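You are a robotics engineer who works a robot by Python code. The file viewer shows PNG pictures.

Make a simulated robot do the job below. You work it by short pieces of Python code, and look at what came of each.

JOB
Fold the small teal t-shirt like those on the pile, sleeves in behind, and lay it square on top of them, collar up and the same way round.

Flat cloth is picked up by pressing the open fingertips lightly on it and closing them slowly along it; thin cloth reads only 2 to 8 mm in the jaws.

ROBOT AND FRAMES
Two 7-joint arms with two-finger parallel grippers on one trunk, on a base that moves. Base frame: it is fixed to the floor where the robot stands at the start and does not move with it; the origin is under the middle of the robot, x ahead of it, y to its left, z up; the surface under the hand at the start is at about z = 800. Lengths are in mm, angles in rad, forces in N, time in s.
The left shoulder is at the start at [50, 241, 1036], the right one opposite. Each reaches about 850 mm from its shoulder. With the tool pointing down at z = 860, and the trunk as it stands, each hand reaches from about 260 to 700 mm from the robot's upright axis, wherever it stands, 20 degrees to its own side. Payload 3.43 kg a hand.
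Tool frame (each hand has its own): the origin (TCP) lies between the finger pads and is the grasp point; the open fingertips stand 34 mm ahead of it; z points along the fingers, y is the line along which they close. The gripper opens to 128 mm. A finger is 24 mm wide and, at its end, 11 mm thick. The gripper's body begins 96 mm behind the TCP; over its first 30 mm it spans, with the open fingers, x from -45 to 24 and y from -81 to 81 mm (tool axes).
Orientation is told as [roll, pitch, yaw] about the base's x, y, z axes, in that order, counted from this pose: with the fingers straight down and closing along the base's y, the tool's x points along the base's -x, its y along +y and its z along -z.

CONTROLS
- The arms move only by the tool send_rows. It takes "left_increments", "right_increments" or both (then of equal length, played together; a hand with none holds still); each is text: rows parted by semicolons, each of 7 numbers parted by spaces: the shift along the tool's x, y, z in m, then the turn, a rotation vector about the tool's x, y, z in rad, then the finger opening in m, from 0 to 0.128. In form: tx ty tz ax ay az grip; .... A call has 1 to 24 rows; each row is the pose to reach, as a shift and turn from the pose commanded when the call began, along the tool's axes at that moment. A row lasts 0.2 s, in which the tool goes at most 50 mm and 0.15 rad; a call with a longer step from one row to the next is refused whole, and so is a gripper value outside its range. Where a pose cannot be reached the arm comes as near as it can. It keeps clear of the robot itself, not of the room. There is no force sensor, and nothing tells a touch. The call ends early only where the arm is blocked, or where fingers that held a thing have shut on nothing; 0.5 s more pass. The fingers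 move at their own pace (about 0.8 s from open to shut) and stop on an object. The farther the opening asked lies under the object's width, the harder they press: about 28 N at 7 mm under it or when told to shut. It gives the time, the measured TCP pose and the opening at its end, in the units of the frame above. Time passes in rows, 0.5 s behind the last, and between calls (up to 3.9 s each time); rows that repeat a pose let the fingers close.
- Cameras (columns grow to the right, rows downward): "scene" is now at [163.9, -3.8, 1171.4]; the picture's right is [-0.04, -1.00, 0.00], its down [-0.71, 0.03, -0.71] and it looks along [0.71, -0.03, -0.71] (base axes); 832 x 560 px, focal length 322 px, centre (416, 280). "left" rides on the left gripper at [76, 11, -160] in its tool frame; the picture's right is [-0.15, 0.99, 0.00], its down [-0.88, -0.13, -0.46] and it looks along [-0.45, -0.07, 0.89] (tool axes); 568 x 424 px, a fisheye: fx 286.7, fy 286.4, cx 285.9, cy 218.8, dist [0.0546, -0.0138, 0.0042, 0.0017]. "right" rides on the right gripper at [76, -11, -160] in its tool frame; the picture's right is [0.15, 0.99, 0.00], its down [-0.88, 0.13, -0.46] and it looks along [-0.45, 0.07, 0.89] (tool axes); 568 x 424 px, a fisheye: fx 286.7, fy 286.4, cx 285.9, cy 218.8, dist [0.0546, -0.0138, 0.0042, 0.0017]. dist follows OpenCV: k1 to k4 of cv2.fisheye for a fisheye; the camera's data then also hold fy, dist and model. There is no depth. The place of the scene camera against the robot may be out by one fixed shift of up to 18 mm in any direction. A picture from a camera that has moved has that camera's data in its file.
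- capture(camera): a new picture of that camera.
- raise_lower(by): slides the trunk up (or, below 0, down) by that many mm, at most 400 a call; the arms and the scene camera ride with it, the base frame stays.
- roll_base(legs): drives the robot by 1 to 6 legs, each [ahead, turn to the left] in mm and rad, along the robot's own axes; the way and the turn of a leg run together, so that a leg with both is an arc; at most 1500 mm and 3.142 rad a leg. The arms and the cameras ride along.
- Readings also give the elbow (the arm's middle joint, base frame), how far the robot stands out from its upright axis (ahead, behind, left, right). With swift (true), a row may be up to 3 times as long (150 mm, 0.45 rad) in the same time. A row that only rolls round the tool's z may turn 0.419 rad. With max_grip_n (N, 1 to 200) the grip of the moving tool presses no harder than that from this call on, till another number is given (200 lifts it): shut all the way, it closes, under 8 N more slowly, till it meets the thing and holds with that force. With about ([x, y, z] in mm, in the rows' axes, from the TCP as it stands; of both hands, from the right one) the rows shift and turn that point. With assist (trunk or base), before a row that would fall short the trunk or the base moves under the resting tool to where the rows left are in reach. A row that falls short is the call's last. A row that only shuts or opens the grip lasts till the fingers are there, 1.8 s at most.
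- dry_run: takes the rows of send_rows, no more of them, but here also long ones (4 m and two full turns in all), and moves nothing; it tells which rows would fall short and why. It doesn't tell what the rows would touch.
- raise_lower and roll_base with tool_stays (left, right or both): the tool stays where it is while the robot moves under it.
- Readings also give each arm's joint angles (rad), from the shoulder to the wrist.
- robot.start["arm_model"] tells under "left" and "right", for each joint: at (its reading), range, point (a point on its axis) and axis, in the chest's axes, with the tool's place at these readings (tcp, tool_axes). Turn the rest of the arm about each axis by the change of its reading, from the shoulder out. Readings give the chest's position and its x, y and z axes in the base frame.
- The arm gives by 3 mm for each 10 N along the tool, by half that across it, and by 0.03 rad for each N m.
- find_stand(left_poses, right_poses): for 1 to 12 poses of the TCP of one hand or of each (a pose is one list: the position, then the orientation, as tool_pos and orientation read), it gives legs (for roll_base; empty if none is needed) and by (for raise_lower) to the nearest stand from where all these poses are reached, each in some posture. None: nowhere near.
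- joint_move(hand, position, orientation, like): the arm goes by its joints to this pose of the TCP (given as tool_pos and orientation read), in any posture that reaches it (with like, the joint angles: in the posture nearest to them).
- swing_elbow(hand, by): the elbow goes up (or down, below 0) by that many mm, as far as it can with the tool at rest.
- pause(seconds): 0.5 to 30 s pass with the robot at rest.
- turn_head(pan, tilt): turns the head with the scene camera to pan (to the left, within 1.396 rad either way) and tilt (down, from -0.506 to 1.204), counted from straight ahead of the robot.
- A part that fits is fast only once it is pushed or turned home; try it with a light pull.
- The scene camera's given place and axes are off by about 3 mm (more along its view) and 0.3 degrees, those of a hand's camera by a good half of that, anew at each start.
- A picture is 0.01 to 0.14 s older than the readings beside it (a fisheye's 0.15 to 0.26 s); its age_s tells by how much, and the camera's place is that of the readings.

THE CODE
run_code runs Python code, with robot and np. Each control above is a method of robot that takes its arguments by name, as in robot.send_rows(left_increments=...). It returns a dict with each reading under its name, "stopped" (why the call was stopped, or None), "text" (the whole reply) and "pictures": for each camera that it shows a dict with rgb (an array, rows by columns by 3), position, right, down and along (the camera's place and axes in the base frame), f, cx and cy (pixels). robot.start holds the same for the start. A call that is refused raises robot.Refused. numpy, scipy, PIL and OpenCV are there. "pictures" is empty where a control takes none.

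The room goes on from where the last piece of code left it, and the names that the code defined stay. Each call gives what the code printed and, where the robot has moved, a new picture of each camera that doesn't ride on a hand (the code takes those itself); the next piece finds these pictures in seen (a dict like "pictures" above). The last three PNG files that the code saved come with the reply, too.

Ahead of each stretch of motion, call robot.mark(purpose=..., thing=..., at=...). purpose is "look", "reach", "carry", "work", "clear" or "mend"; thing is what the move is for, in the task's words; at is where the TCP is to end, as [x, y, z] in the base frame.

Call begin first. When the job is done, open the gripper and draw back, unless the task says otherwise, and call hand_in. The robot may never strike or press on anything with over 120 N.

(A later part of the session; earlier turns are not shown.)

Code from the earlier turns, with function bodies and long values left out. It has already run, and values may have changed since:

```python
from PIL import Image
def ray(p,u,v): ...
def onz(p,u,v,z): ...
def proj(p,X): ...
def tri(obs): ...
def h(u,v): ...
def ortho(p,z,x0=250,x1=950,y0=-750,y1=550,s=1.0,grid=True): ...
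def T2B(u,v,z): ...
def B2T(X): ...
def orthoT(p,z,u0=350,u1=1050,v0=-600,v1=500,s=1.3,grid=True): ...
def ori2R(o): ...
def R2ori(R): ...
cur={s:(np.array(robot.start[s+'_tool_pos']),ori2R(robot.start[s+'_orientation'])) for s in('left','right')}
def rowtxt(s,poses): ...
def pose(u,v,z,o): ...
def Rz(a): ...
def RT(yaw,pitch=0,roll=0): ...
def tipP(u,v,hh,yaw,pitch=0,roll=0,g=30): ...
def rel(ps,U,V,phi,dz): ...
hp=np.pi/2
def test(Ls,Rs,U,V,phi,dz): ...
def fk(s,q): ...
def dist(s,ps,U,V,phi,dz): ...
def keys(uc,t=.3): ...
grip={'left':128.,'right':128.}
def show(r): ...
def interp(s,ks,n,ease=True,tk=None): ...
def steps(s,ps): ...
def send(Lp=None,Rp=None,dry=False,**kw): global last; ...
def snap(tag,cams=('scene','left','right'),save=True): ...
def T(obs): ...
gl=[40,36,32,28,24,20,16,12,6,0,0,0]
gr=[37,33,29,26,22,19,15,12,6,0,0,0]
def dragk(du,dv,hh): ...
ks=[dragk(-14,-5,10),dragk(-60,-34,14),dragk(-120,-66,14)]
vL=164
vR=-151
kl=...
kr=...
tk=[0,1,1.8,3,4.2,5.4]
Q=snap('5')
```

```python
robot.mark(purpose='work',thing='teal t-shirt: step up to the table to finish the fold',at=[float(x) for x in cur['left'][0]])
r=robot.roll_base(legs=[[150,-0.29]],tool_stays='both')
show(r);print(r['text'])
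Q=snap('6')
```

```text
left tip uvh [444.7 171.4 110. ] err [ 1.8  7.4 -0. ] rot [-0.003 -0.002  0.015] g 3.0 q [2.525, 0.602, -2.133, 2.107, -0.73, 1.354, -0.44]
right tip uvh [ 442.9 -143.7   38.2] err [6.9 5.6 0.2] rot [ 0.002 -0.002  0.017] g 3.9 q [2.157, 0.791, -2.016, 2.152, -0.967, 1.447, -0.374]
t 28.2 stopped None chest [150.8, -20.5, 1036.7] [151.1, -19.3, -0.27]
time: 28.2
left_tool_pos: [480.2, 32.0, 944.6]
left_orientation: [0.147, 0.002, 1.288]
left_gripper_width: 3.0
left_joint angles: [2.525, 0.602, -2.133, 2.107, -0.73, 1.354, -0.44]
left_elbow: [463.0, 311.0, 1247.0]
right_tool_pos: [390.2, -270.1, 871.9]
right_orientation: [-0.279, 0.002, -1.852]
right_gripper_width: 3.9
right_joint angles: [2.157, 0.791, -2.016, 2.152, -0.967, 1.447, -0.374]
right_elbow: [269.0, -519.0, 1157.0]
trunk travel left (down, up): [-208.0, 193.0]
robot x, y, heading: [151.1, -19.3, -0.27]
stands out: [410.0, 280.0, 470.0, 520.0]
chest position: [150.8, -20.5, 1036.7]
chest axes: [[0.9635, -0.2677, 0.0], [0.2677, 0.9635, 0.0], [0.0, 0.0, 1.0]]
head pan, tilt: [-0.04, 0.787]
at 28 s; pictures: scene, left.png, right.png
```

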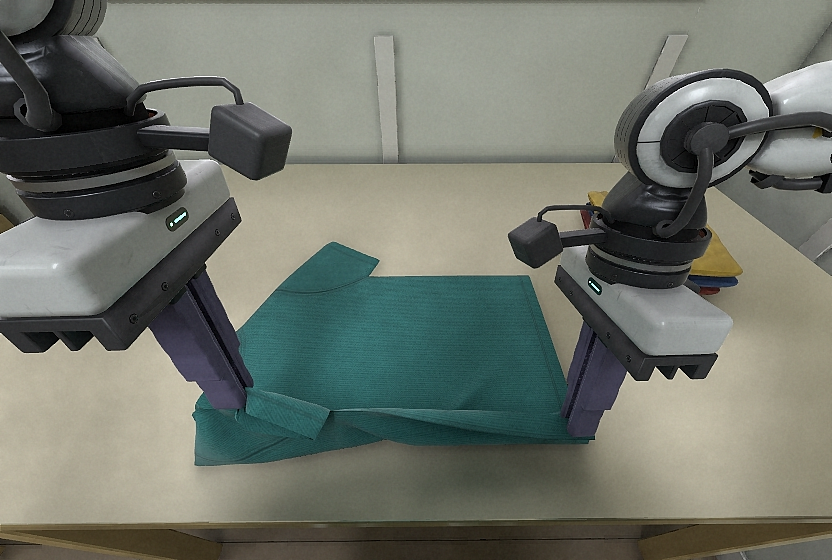

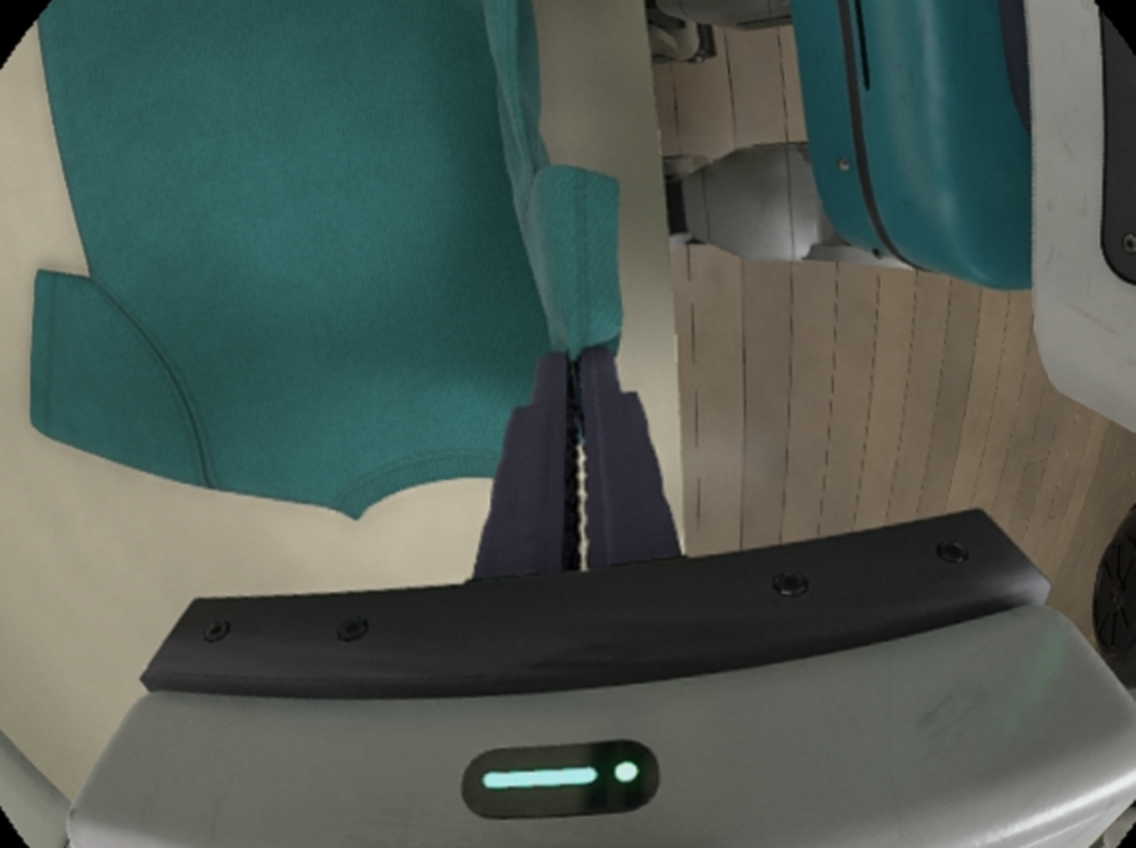

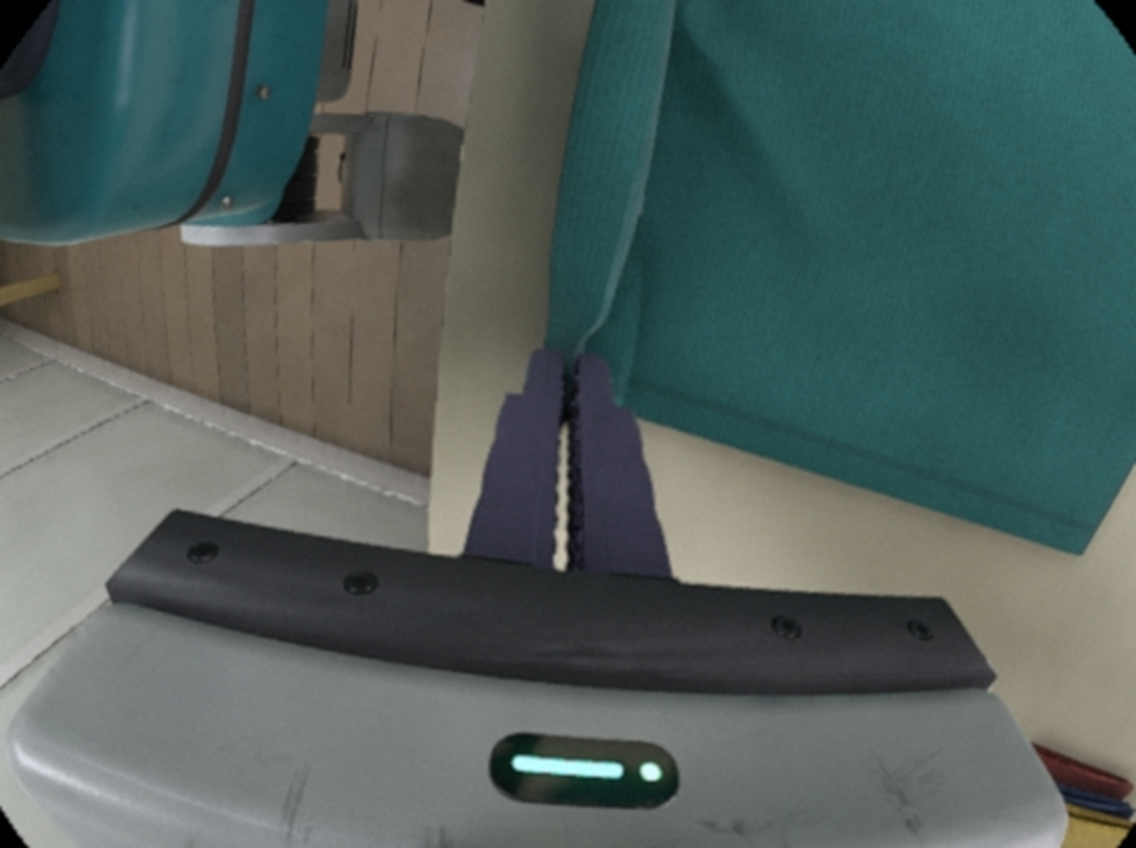

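```python
def resync(r):
    for s in('left','right'): cur[s]=(np.array(r[s+'_tool_pos'],float),ori2R(r[s+'_orientation']))
resync(r)
def uvz(p,a,b,z=803,two=True): 
    if two: a,b=h(a,b)
    return B2T(onz(p,a,b,z))[:2].round(1)
print('hemF',uvz(Q['right'],1083,554),uvz(Q['scene'],529,276,two=False))
print('pitF',uvz(Q['left'],90,276),uvz(Q['scene'],370,276,two=False))
print('neckF',uvz(Q['left'],356,520),'slF',uvz(Q['left'],33,425),uvz(Q['scene'],333,241,two=False))
print('edge',uvz(Q['left'],648,20,801),uvz(Q['left'],686,500,801),uvz(Q['right'],483,20,801),uvz(Q['right'],429,520,801),uvz(Q['scene'],20,524,801,False),uvz(Q['scene'],800,517,801,False))
Image.fromarray(orthoT(Q['scene'],803,u0=340,u1=850,v0=-280,v1=380,s=1.8)).save('o.png')
```

```text
hemF [ 693.8 -169.8] [ 688.6 -164.4]
pitF [695.6  90.1] [692.   95.7]
neckF [579.8 275.4] slF [786.6 165.2] [785.  171.7]
edge [369.2  23. ] [370.7 308.2] [370.6 -12.5] [ 368.  -256.6] [369.7 391. ] [ 365.6 -335.1]
at 28 s; pictures: o.png
```

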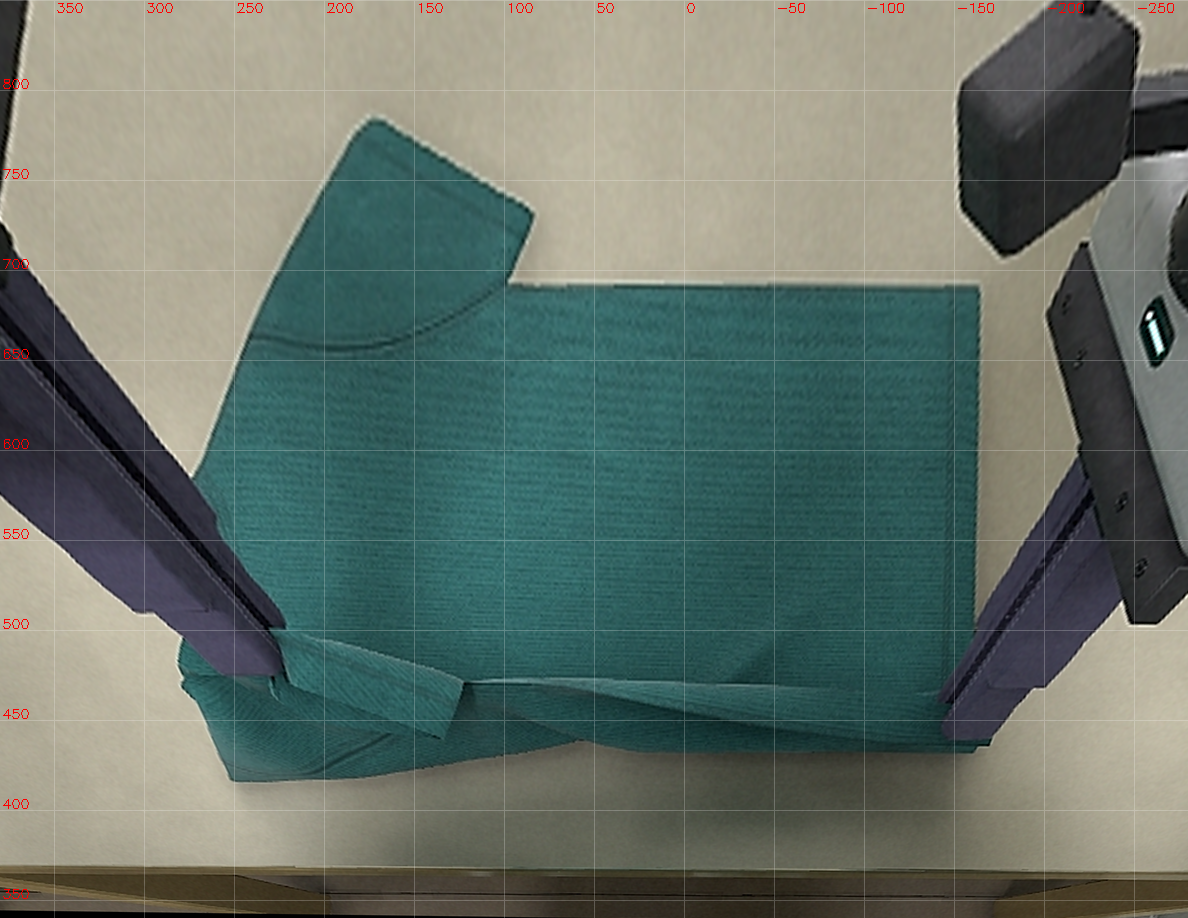

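```python
kl=[tipP(495,167,90,hp,0.38,g=0),tipP(530,165,55,hp,0.6,g=0),tipP(546,164,22,hp,0.75,g=0)]
kr=[tipP(451,-148,34,-hp,0.48,g=0),tipP(459,-151,28,-hp,0.68,g=0),tipP(466,-152,21,-hp,0.85,g=0)]
robot.mark(purpose='work',thing='teal t-shirt: fold near side and sleeve in',at=[float(x) for x in kl[-1][0]])
r=send(interp('left',kl,12,tk=[0,1,2,2.8]),interp('right',kr,12,tk=[0,1,2,2.8]))
Q=snap('7',save=False)
Image.fromarray(orthoT(Q['scene'],808,u0=340,u1=850,v0=-280,v1=380,s=1.8)).save('o.png')
Image.fromarray(np.hstack([Q['left']['rgb'],Q['right']['rgb']])).resize((1704,636),Image.LANCZOS).save('lr.png')
```

```text
left max step (np.float64(17.3), 0.066)
right max step (np.float64(5.1), 0.06)
left tip uvh [545.6 164.2  21.8] err [-0.3  0.3 -0.2] rot [-0.    -0.001  0.003] g 3.0 q [1.854, 0.206, -2.215, 1.066, -0.578, 1.841, -0.941]
right tip uvh [ 465.6 -152.    20.9] err [-0.5  0.1 -0. ] rot [-0.001 -0.002 -0.002] g 3.9 q [1.82, 0.576, -2.059, 1.532, -0.691, 1.799, -0.712]
t 31.1 stopped None chest [150.7, -20.5, 1036.7] [151.1, -19.3, -0.27]
at 33 s; pictures: scene, o.png, lr.png
```

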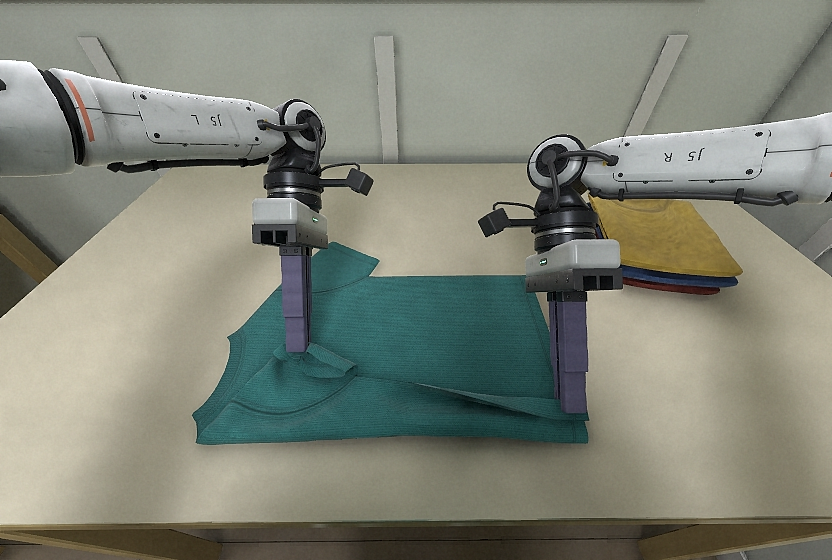

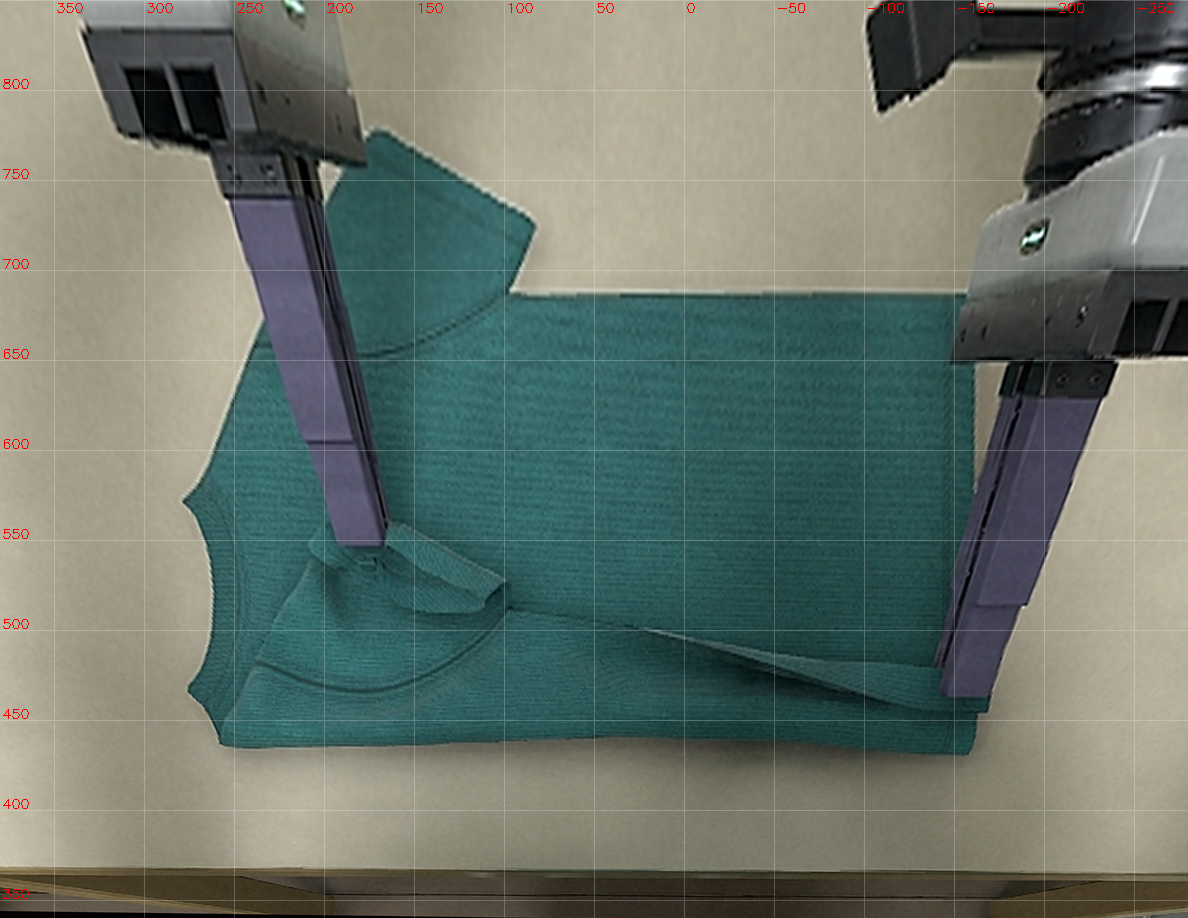

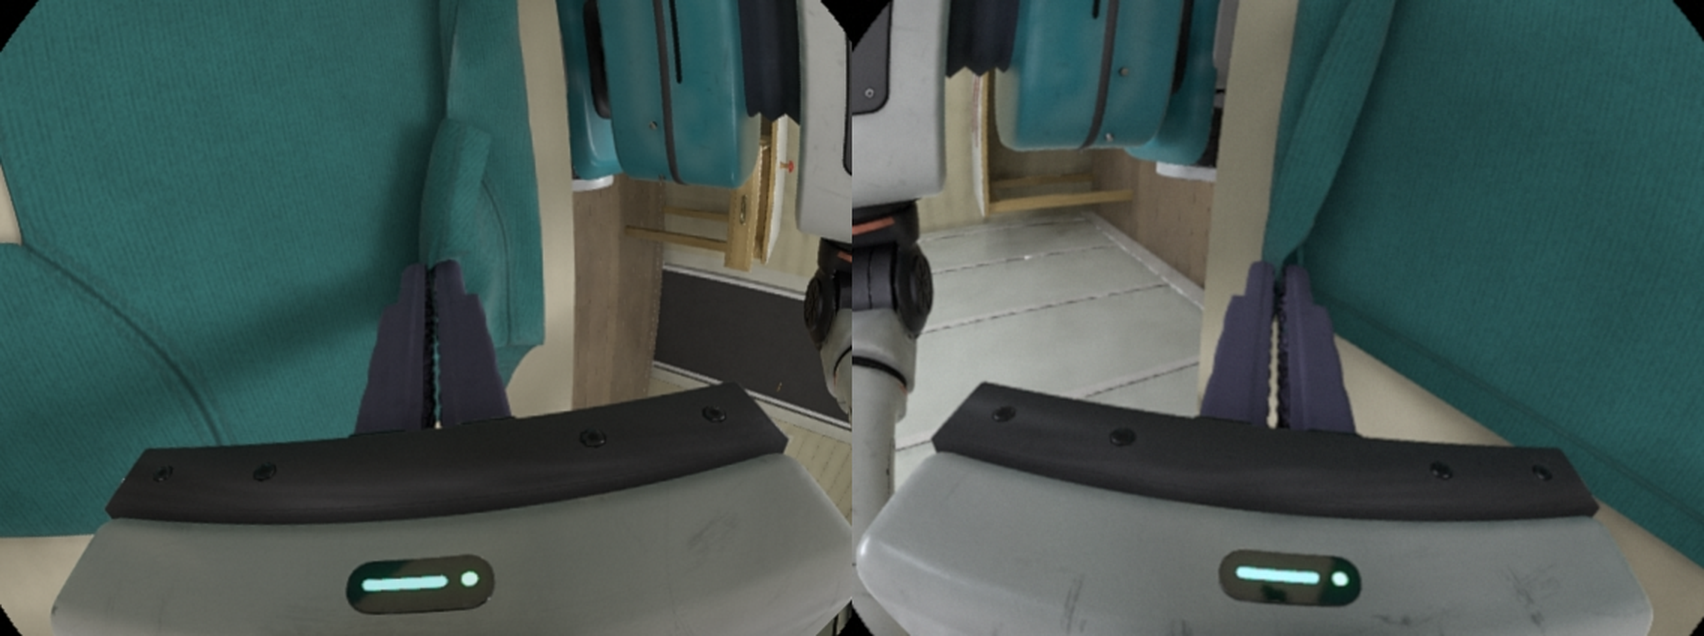

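```python
def seq(s,parts):
    sv=(cur[s],grip[s]);out=[]
    for ks,n,kw in parts:
        ps=interp(s,ks,n,**kw);out+=ps;cur[s]=(ps[-1][0],ps[-1][1]);grip[s]=ps[-1][2]
    cur[s],grip[s]=sv
    return out
oL=[tipP(547,164,23,hp,0.75,g=14),tipP(548,164,24,hp,0.74,g=22),tipP(549,164,24,hp,0.72,g=22)]
oR=[tipP(468,-152,23,-hp,0.85,g=14),tipP(470,-152,24,-hp,0.84,g=22),tipP(471,-152,24,-hp,0.82,g=22)]
def after(s,o,ks,n,**kw):
    sv=(cur[s],grip[s]);cur[s]=(o[-1][0],o[-1][1]);grip[s]=o[-1][2]
    ps=interp(s,ks,n,**kw);cur[s],grip[s]=sv
    return o+ps
Lp=after('left',oL,[tipP(568,162,16,hp,0.42,g=22),tipP(595,160,12,hp,0.18,g=22),tipP(625,160,13,hp,0.05,g=22),tipP(680,160,55,hp,0,g=34)],16,tk=[0,1,2,2.8,4])
Rp=after('right',oR,[tipP(490,-150,17,-hp,0.48,g=22),tipP(514,-149,12,-hp,0.2,g=22),tipP(545,-149,13,-hp,0.05,g=22),tipP(610,-150,55,-hp,0,g=34)],16,tk=[0,1,2,2.8,4])
robot.mark(purpose='clear',thing='teal t-shirt: let go of the near side and smooth its edge',at=[float(x) for x in Lp[-1][0]])
r=send(Lp,Rp)
Q=snap('8',save=False)
Image.fromarray(orthoT(Q['scene'],805,u0=340,u1=850,v0=-280,v1=380,s=1.8)).save('o.png')
Image.fromarray(np.hstack([Q['left']['rgb'],Q['right']['rgb']])).resize((1704,636),Image.LANCZOS).save('lr.png')
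```

```text
left max step (np.float64(14.0), 0.079)
right max step (np.float64(15.6), 0.09)
left tip uvh [679.6 159.6  55.2] err [-0.4 -0.2  0.2] rot [-0.002  0.003 -0.001] g 34.0 q [2.094, 0.316, -2.136, 1.321, -0.979, 1.365, -0.801]
right tip uvh [ 609.5 -150.1   55.1] err [-0.4 -0.   0.1] rot [ 0.001  0.004 -0.002] g 34.0 q [2.133, 0.672, -2.026, 1.763, -1.155, 1.421, -0.583]
t 36.8 stopped None chest [150.8, -20.5, 1036.0] [151.1, -19.3, -0.27]
at 37 s; pictures: scene, o.png, lr.png
```

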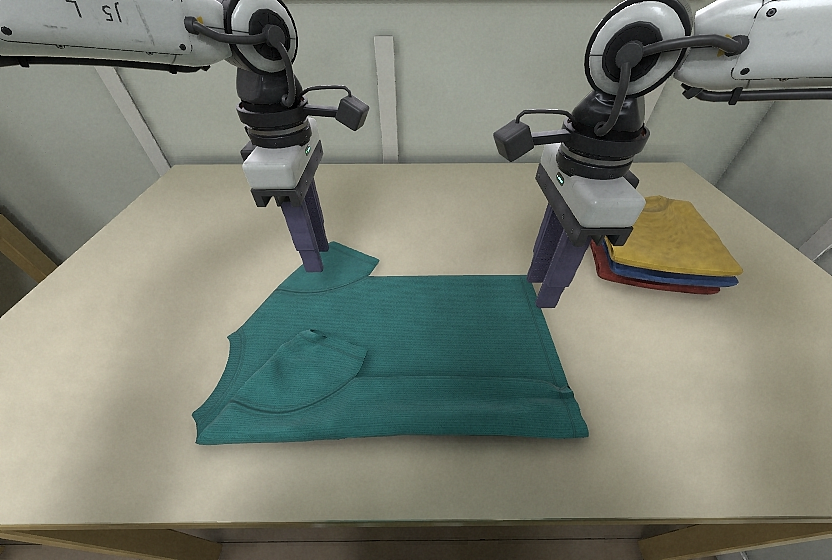

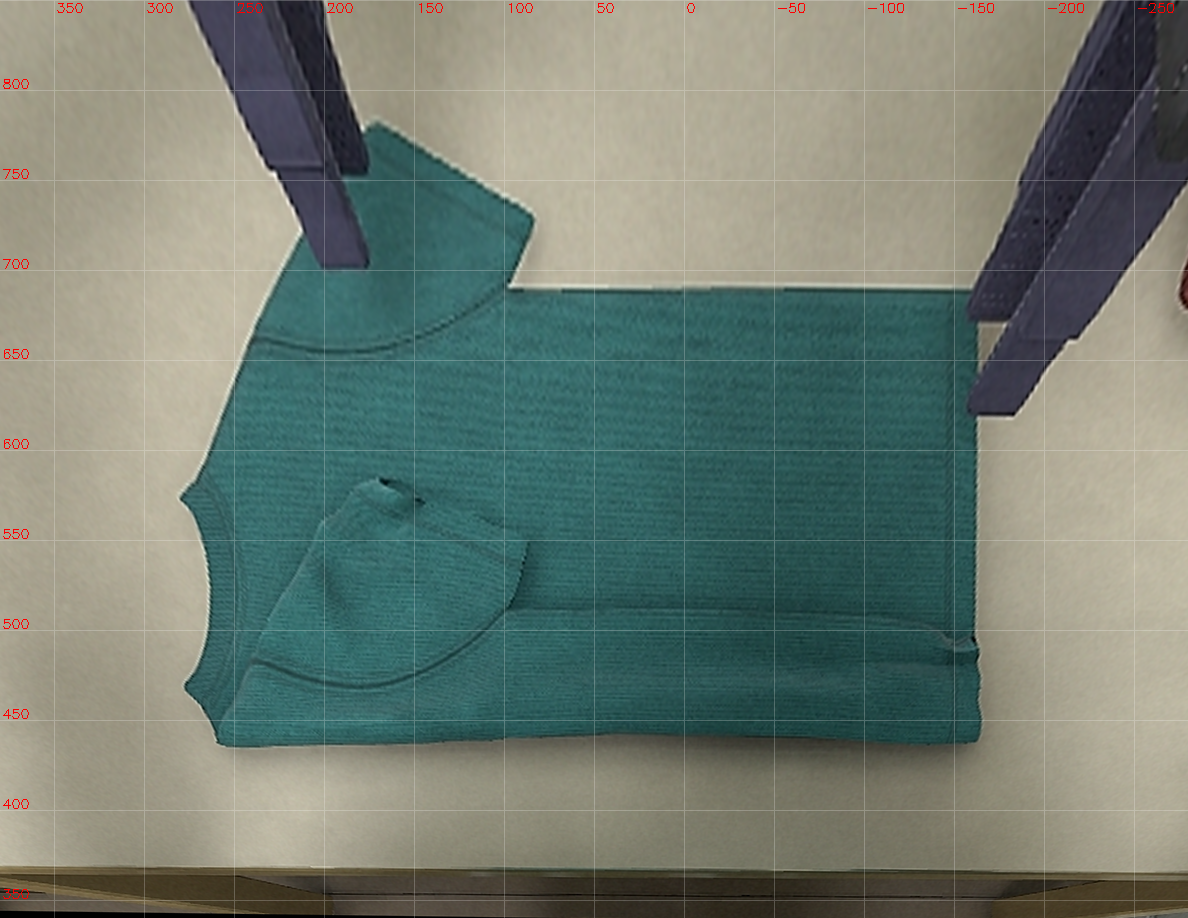

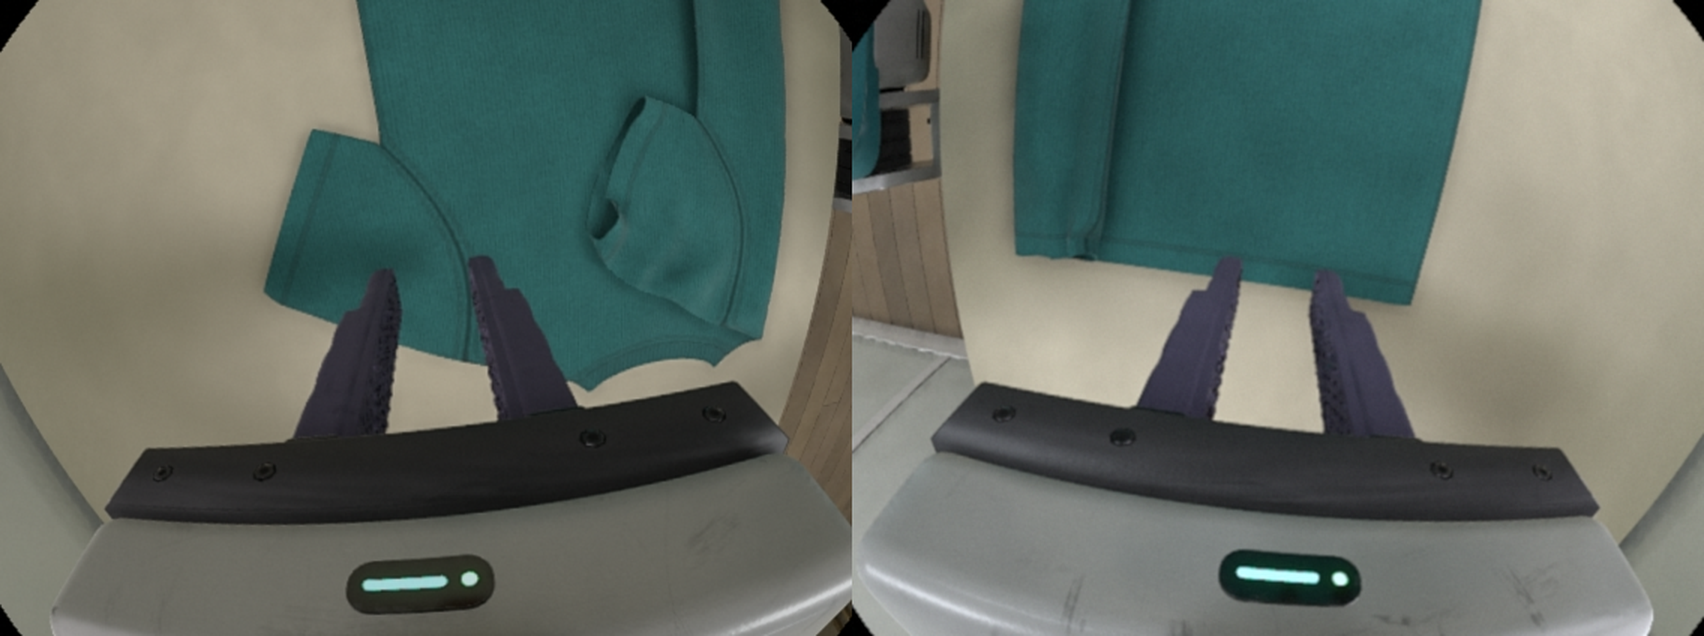

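```python
def u15(p,a,b,z=803): return B2T(onz(p,(a+.5)/1.5-.5,(b+.5)/1.5-.5,z))[:2].round(1)
print('tip',u15(Q['left'],264,292,804),'low',u15(Q['left'],313,129,805),'pit',u15(Q['left'],381,145),'neck',u15(Q['left'],590,391),u15(Q['left'],716,367),'foldS',u15(Q['left'],762,339,806))
print('hemF',u15(Q['right'],1411-852,304),'foldH',u15(Q['right'],1016-852,254,806))
robot.mark(purpose='reach',thing='teal t-shirt: far sleeve and far hem corner',at=[float(x) for x in cur['left'][0]])
r=robot.raise_lower(by=150,tool_stays='both');show(r)
```

```text
tip [787.1 165.9] low [731.6  75.2] pit [696.1  91.4] neck [578.  276.2] [470.  274.8] foldS [430.2 254.5]
hemF [ 694.9 -168.9] foldH [ 434.7 -167.7]
left tip uvh [679.6 159.5  53.9] err [-0.4 -0.3 -1.1] rot [-0.001  0.002 -0.001] g 34.0 q [1.859, 0.276, -2.265, 1.346, -1.107, 1.072, -0.749]
right tip uvh [ 609.8 -149.8   54.1] err [ 0.   0.2 -0.9] rot [ 0.001  0.004 -0.002] g 34.0 q [1.869, 0.634, -2.166, 1.785, -1.405, 1.124, -0.499]
t 39.6 stopped None chest [150.9, -20.5, 1187.0] [151.1, -19.3, -0.27]
at 40 s; pictures: scene
```

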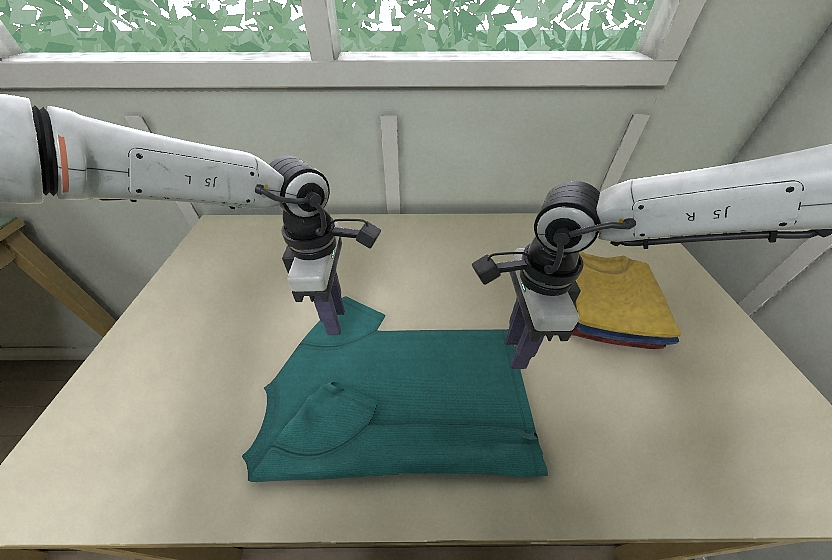

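```python
for s in cur: cur[s]=(cur[s][0]+np.array([0,0,-0.8]),cur[s][1])
aL=interp('left',[tipP(735,161,34,hp,g=40),tipP(752,161,12,hp,g=40),tipP(752,161,-1.2,hp,g=40)],10,tk=[0,1.2,2,2.9])
aR=interp('right',[tipP(654,-151,34,-hp,g=37),tipP(667.5,-151,12,-hp,g=37),tipP(667.5,-151,-1.2,-hp,g=37)],10,tk=[0,1.2,2,2.9])
robot.mark(purpose='reach',thing='teal t-shirt: far sleeve and far hem corner',at=[float(x) for x in aL[-1][0]])
r=send(aL,aR)
Q=snap('9',save=False)
Image.fromarray(np.hstack([Q['left']['rgb'],Q['right']['rgb']])).resize((1704,636),Image.LANCZOS).save('lr0.png')
ez_=[r[s+'_tool_pos'][2]-cur[s][0][2] for s in('left','right')]
if min(ez_)>1.2 and max(ez_)<4.5:
    gl=[36,32,28,24,20,16,12,6,0,0];gr=[33,29,26,22,19,15,12,6,0,0]
    cL=[tipP(752-(40-max(g,4))/2,161,-1.2,hp,g=g) for g in gl];cR=[tipP(667.5-(37-max(g,4))/2,-151,-1.2,-hp,g=g) for g in gr]
    robot.mark(purpose='work',thing='teal t-shirt: pinch far sleeve and hem corner',at=[float(x) for x in cL[-1][0]])
    r=send(cL,cR)
    Q=snap('10',save=False)
    Image.fromarray(np.hstack([Q['left']['rgb'],Q['right']['rgb']])).resize((1704,636),Image.LANCZOS).save('lr.png')
```

```text
left max step (np.float64(15.3), 0.0)
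right max step (np.float64(13.0), 0.0)
left tip uvh [752.3 160.7   1.6] err [ 0.2 -0.3  2.8] rot [-0.003 -0.001 -0.001] g 36.1 q [1.588, 0.103, -2.182, 0.773, -1.094, 1.169, -1.031]
right tip uvh [ 667.4 -150.6    1.7] err [0.1 0.4 2.9] rot [-0.002  0.001 -0.   ] g 37.0 q [1.698, 0.518, -2.143, 1.47, -1.393, 1.082, -0.668]
t 42.2 stopped None chest [150.1, -20.3, 1186.4] [151.1, -19.3, -0.27]
left max step (np.float64(3.0), 0.0)
right max step (np.float64(3.0), 0.0)
left tip uvh [735.3 160.2   1.8] err [ 0.9 -0.9  3. ] rot [-0.007 -0.005 -0.002] g 3.7 q [1.634, 0.161, -2.199, 0.939, -1.121, 1.117, -0.944]
right tip uvh [ 652.7 -150.7    2. ] err [ 1.6 -0.2  3.2] rot [-0.001 -0.002 -0.005] g 3.9 q [1.73, 0.536, -2.182, 1.545, -1.4, 1.051, -0.618]
t 44.3 stopped None chest [150.4, -20.4, 1186.6] [151.1, -19.4, -0.27]
at 44 s; pictures: scene, lr0.png, lr.png
```

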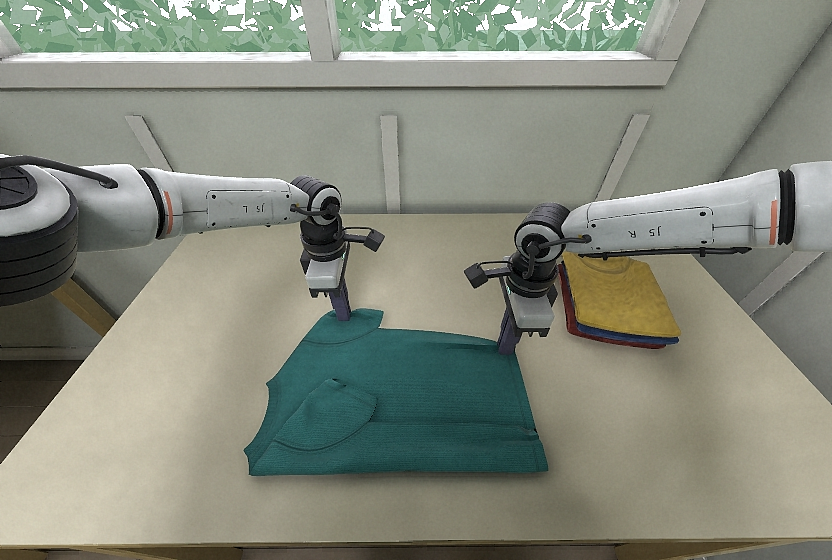

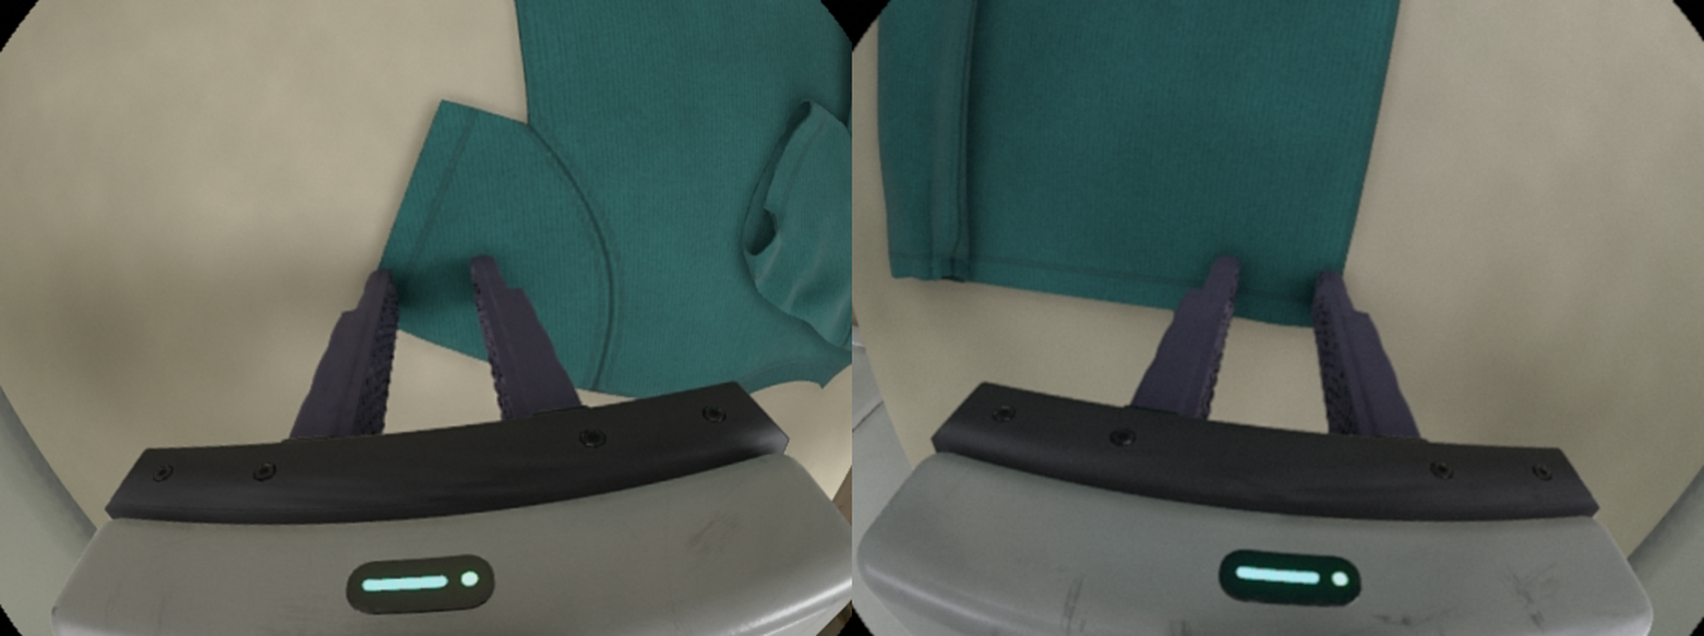

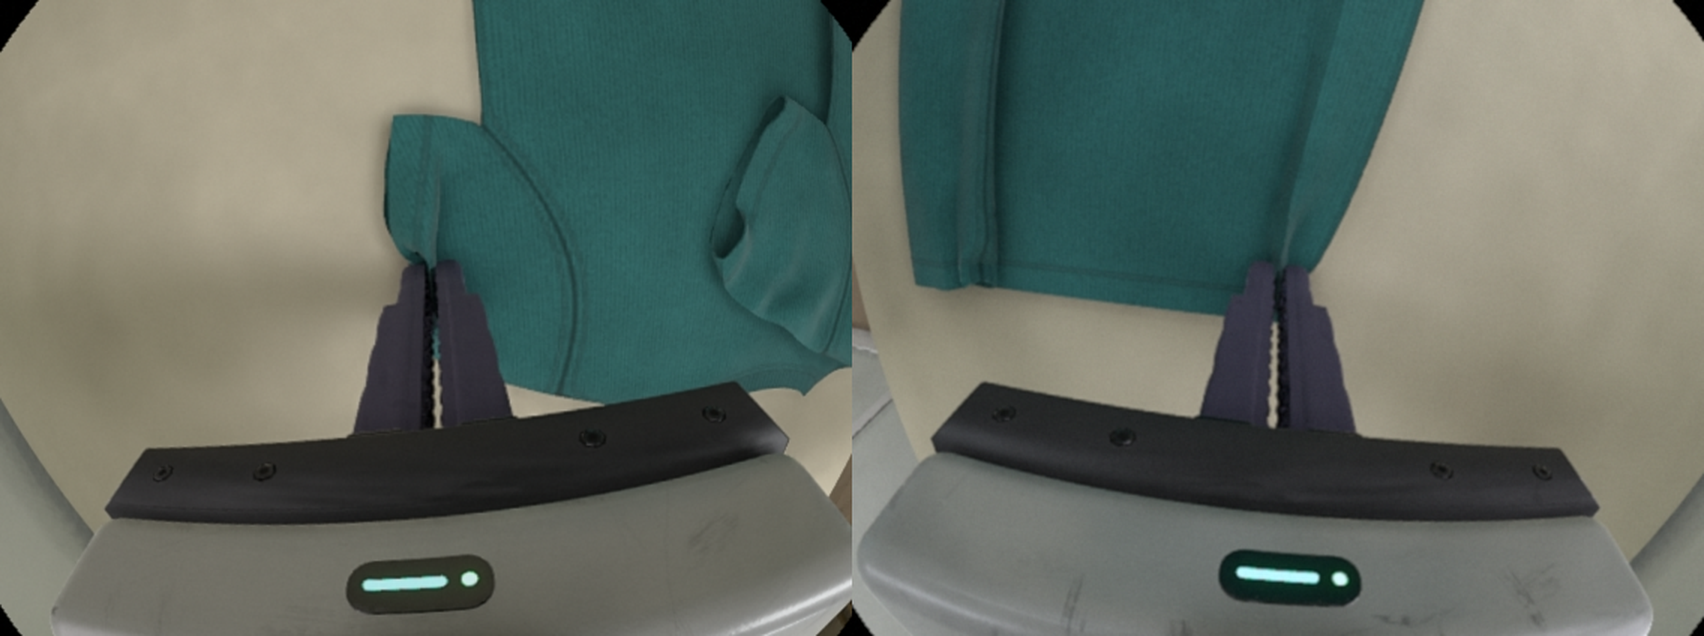

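```python
Sx=Q['scene']
print('near fold',uvz(Sx,250,476,806,False),uvz(Sx,400,472,806,False),uvz(Sx,548,471,806,False),'neck',uvz(Sx,266,382,803,False),uvz(Sx,244,449,803,False), u15(Q['right'],915-852,285,806))
kl=[tipP(730,161,25,hp,-0.02,g=0),tipP(703,161,72,hp,-0.1,g=0),tipP(660,161,102,hp,-0.2,g=0),tipP(615,161,108,hp,-0.3,g=0),tipP(567,161,90,hp,-0.45,g=0),tipP(533,161,58,hp,-0.6,g=0),tipP(517,161,29,hp,-0.7,g=0)]
kr=[tipP(651,-151,12,-hp,-0.02,g=0),tipP(644,-151,25,-hp,-0.08,g=0),tipP(632,-151,34,-hp,-0.18,g=0),tipP(619,-151,37,-hp,-0.32,g=0),tipP(608,-151,34,-hp,-0.5,g=0),tipP(599,-151,28,-hp,-0.68,g=0),tipP(592,-151,22,-hp,-0.82,g=0)]
tk=[0,.8,1.9,3,4,5,6,6.8]
robot.mark(purpose='work',thing='teal t-shirt: fold far side and sleeve in',at=[float(x) for x in kl[-1][0]])
r=send(interp('left',kl,22,tk=tk),interp('right',kr,22,tk=tk))
def look(tag,z=806,u0=340,u1=850,v0=-280,v1=380,s=1.8):
    Q=snap(tag,save=False)
    Image.fromarray(orthoT(Q['scene'],z,u0=u0,u1=u1,v0=v0,v1=v1,s=s)).save('o.png')
    Image.fromarray(np.hstack([Q['left']['rgb'],Q['right']['rgb']])).resize((1704,636),Image.LANCZOS).save('lr.png')
    return Q
if r: Q=look('11')
```

```text
near fold [442.  257.1] [444.2  46.3] [ 442.8 -163.8] neck [585.8 280.9] [478.4 279.9] [ 435.  -172.3]
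left max step (np.float64(22.3), 0.057)
right max step (np.float64(7.2), 0.069)
DRY: right hand would fall short: row 21, 22 (row 21: joint 3, 5 at its end (1 is at the shoulder); short by 3.0 mm and 0.035 rad; another posture of the arm reaches the last pose; with assist the robot looks for a place from which the rows are in reach)
at 44 s; pictures: scene
```

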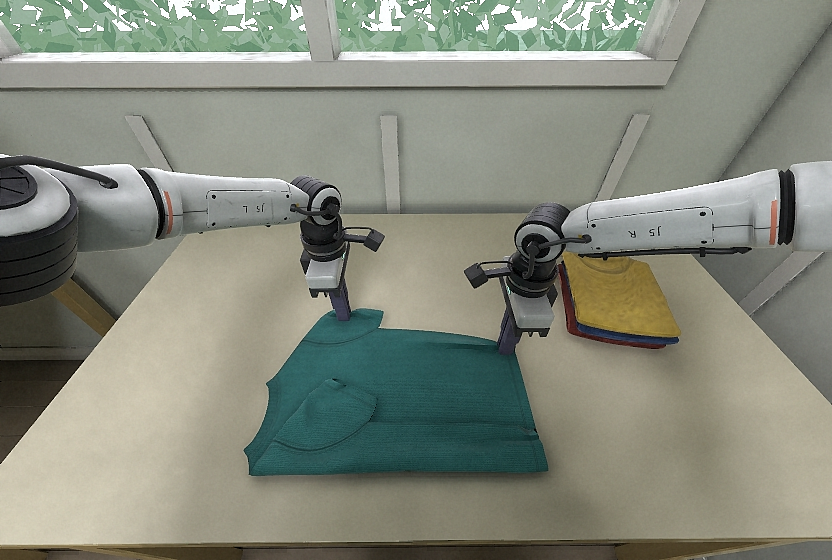

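```python
def farkeys(a,b):
    kl=[tipP(730,161,25,hp,-0.03*a,g=0),tipP(703,161,72,hp,-0.14*a,g=0),tipP(660,161,102,hp,-0.28*a,g=0),tipP(615,161,108,hp,-0.45*a,g=0),tipP(567,161,90,hp,-0.66*a,g=0),tipP(533,161,58,hp,-0.86*a,g=0),tipP(516,161,28,hp,-a,g=0)]
    kr=[tipP(651,-151,12,-hp,-0.03*b,g=0),tipP(644,-151,25,-hp,-0.1*b,g=0),tipP(632,-151,34,-hp,-0.22*b,g=0),tipP(619,-151,37,-hp,-0.4*b,g=0),tipP(608,-151,34,-hp,-0.62*b,g=0),tipP(598,-151,27,-hp,-0.84*b,g=0),tipP(590,-151,20,-hp,-b,g=0)]
    return kl,kr
for a,b in((.7,.7),(.6,.65),(.55,.55)):
    kl,kr=farkeys(a,b)
    kl2=kl+[tipP(495,160,22,hp,-0.55*a,g=22),tipP(470,160,18,hp,-0.18,g=22),tipP(445,160,19,hp,-0.0,g=22),tipP(440,150,60,hp,0,g=30)]
    kr2=kr+[tipP(570,-150,16,-hp,-0.6*b,g=22),tipP(548,-149,12,-hp,-0.2,g=22),tipP(525,-149,14,-hp,-0.05,g=22),tipP(500,-150,60,-hp,0,g=30)]
    send(interp('left',kl2,24,ease=False,tk=np.arange(12)),interp('right',kr2,24,ease=False,tk=np.arange(12)),dry=True)
```

```text
left max step (np.float64(28.3), 0.144)
right max step (np.float64(30.9), 0.128)
DRY: every row is in reach
left max step (np.float64(28.2), 0.124)
right max step (np.float64(30.9), 0.119)
DRY: every row is in reach
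left max step (np.float64(28.2), 0.113)
right max step (np.float64(30.9), 0.101)
DRY: every row is in reach
at 44 s; pictures: scene
```

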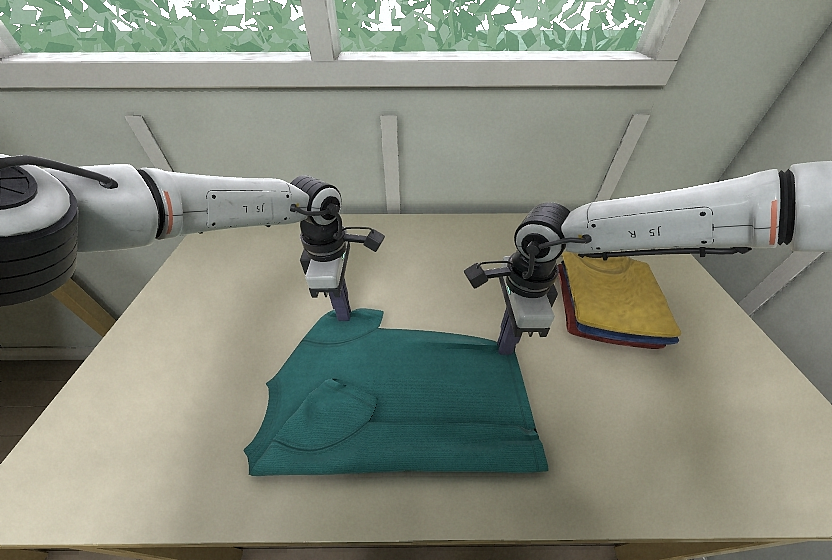

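```python
kl,kr=farkeys(.62,.66)
robot.mark(purpose='work',thing='teal t-shirt: fold far side and sleeve in',at=[float(x) for x in kl[-1][0]])
r=send(interp('left',kl,22,tk=tk),interp('right',kr,22,tk=tk))
if r: Q=look('11')
```

```text
left max step (np.float64(22.1), 0.05)
right max step (np.float64(6.9), 0.055)
left tip uvh [516.3 161.2  28.6] err [0.5 0.1 0.7] rot [-0.001  0.004 -0.001] g 3.5 q [1.689, 0.422, -2.342, 2.466, -2.632, 1.426, 0.726]
right tip uvh [ 590.  -151.2   21.2] err [-0.  -0.1  1.2] rot [-0.002  0.001 -0.   ] g 3.7 q [1.555, 0.794, -2.211, 2.347, -2.751, 1.304, 0.372]
t 49.1 stopped None chest [150.9, -20.5, 1187.2] [151.1, -19.3, -0.27]
at 49 s; pictures: scene, o.png, lr.png
```

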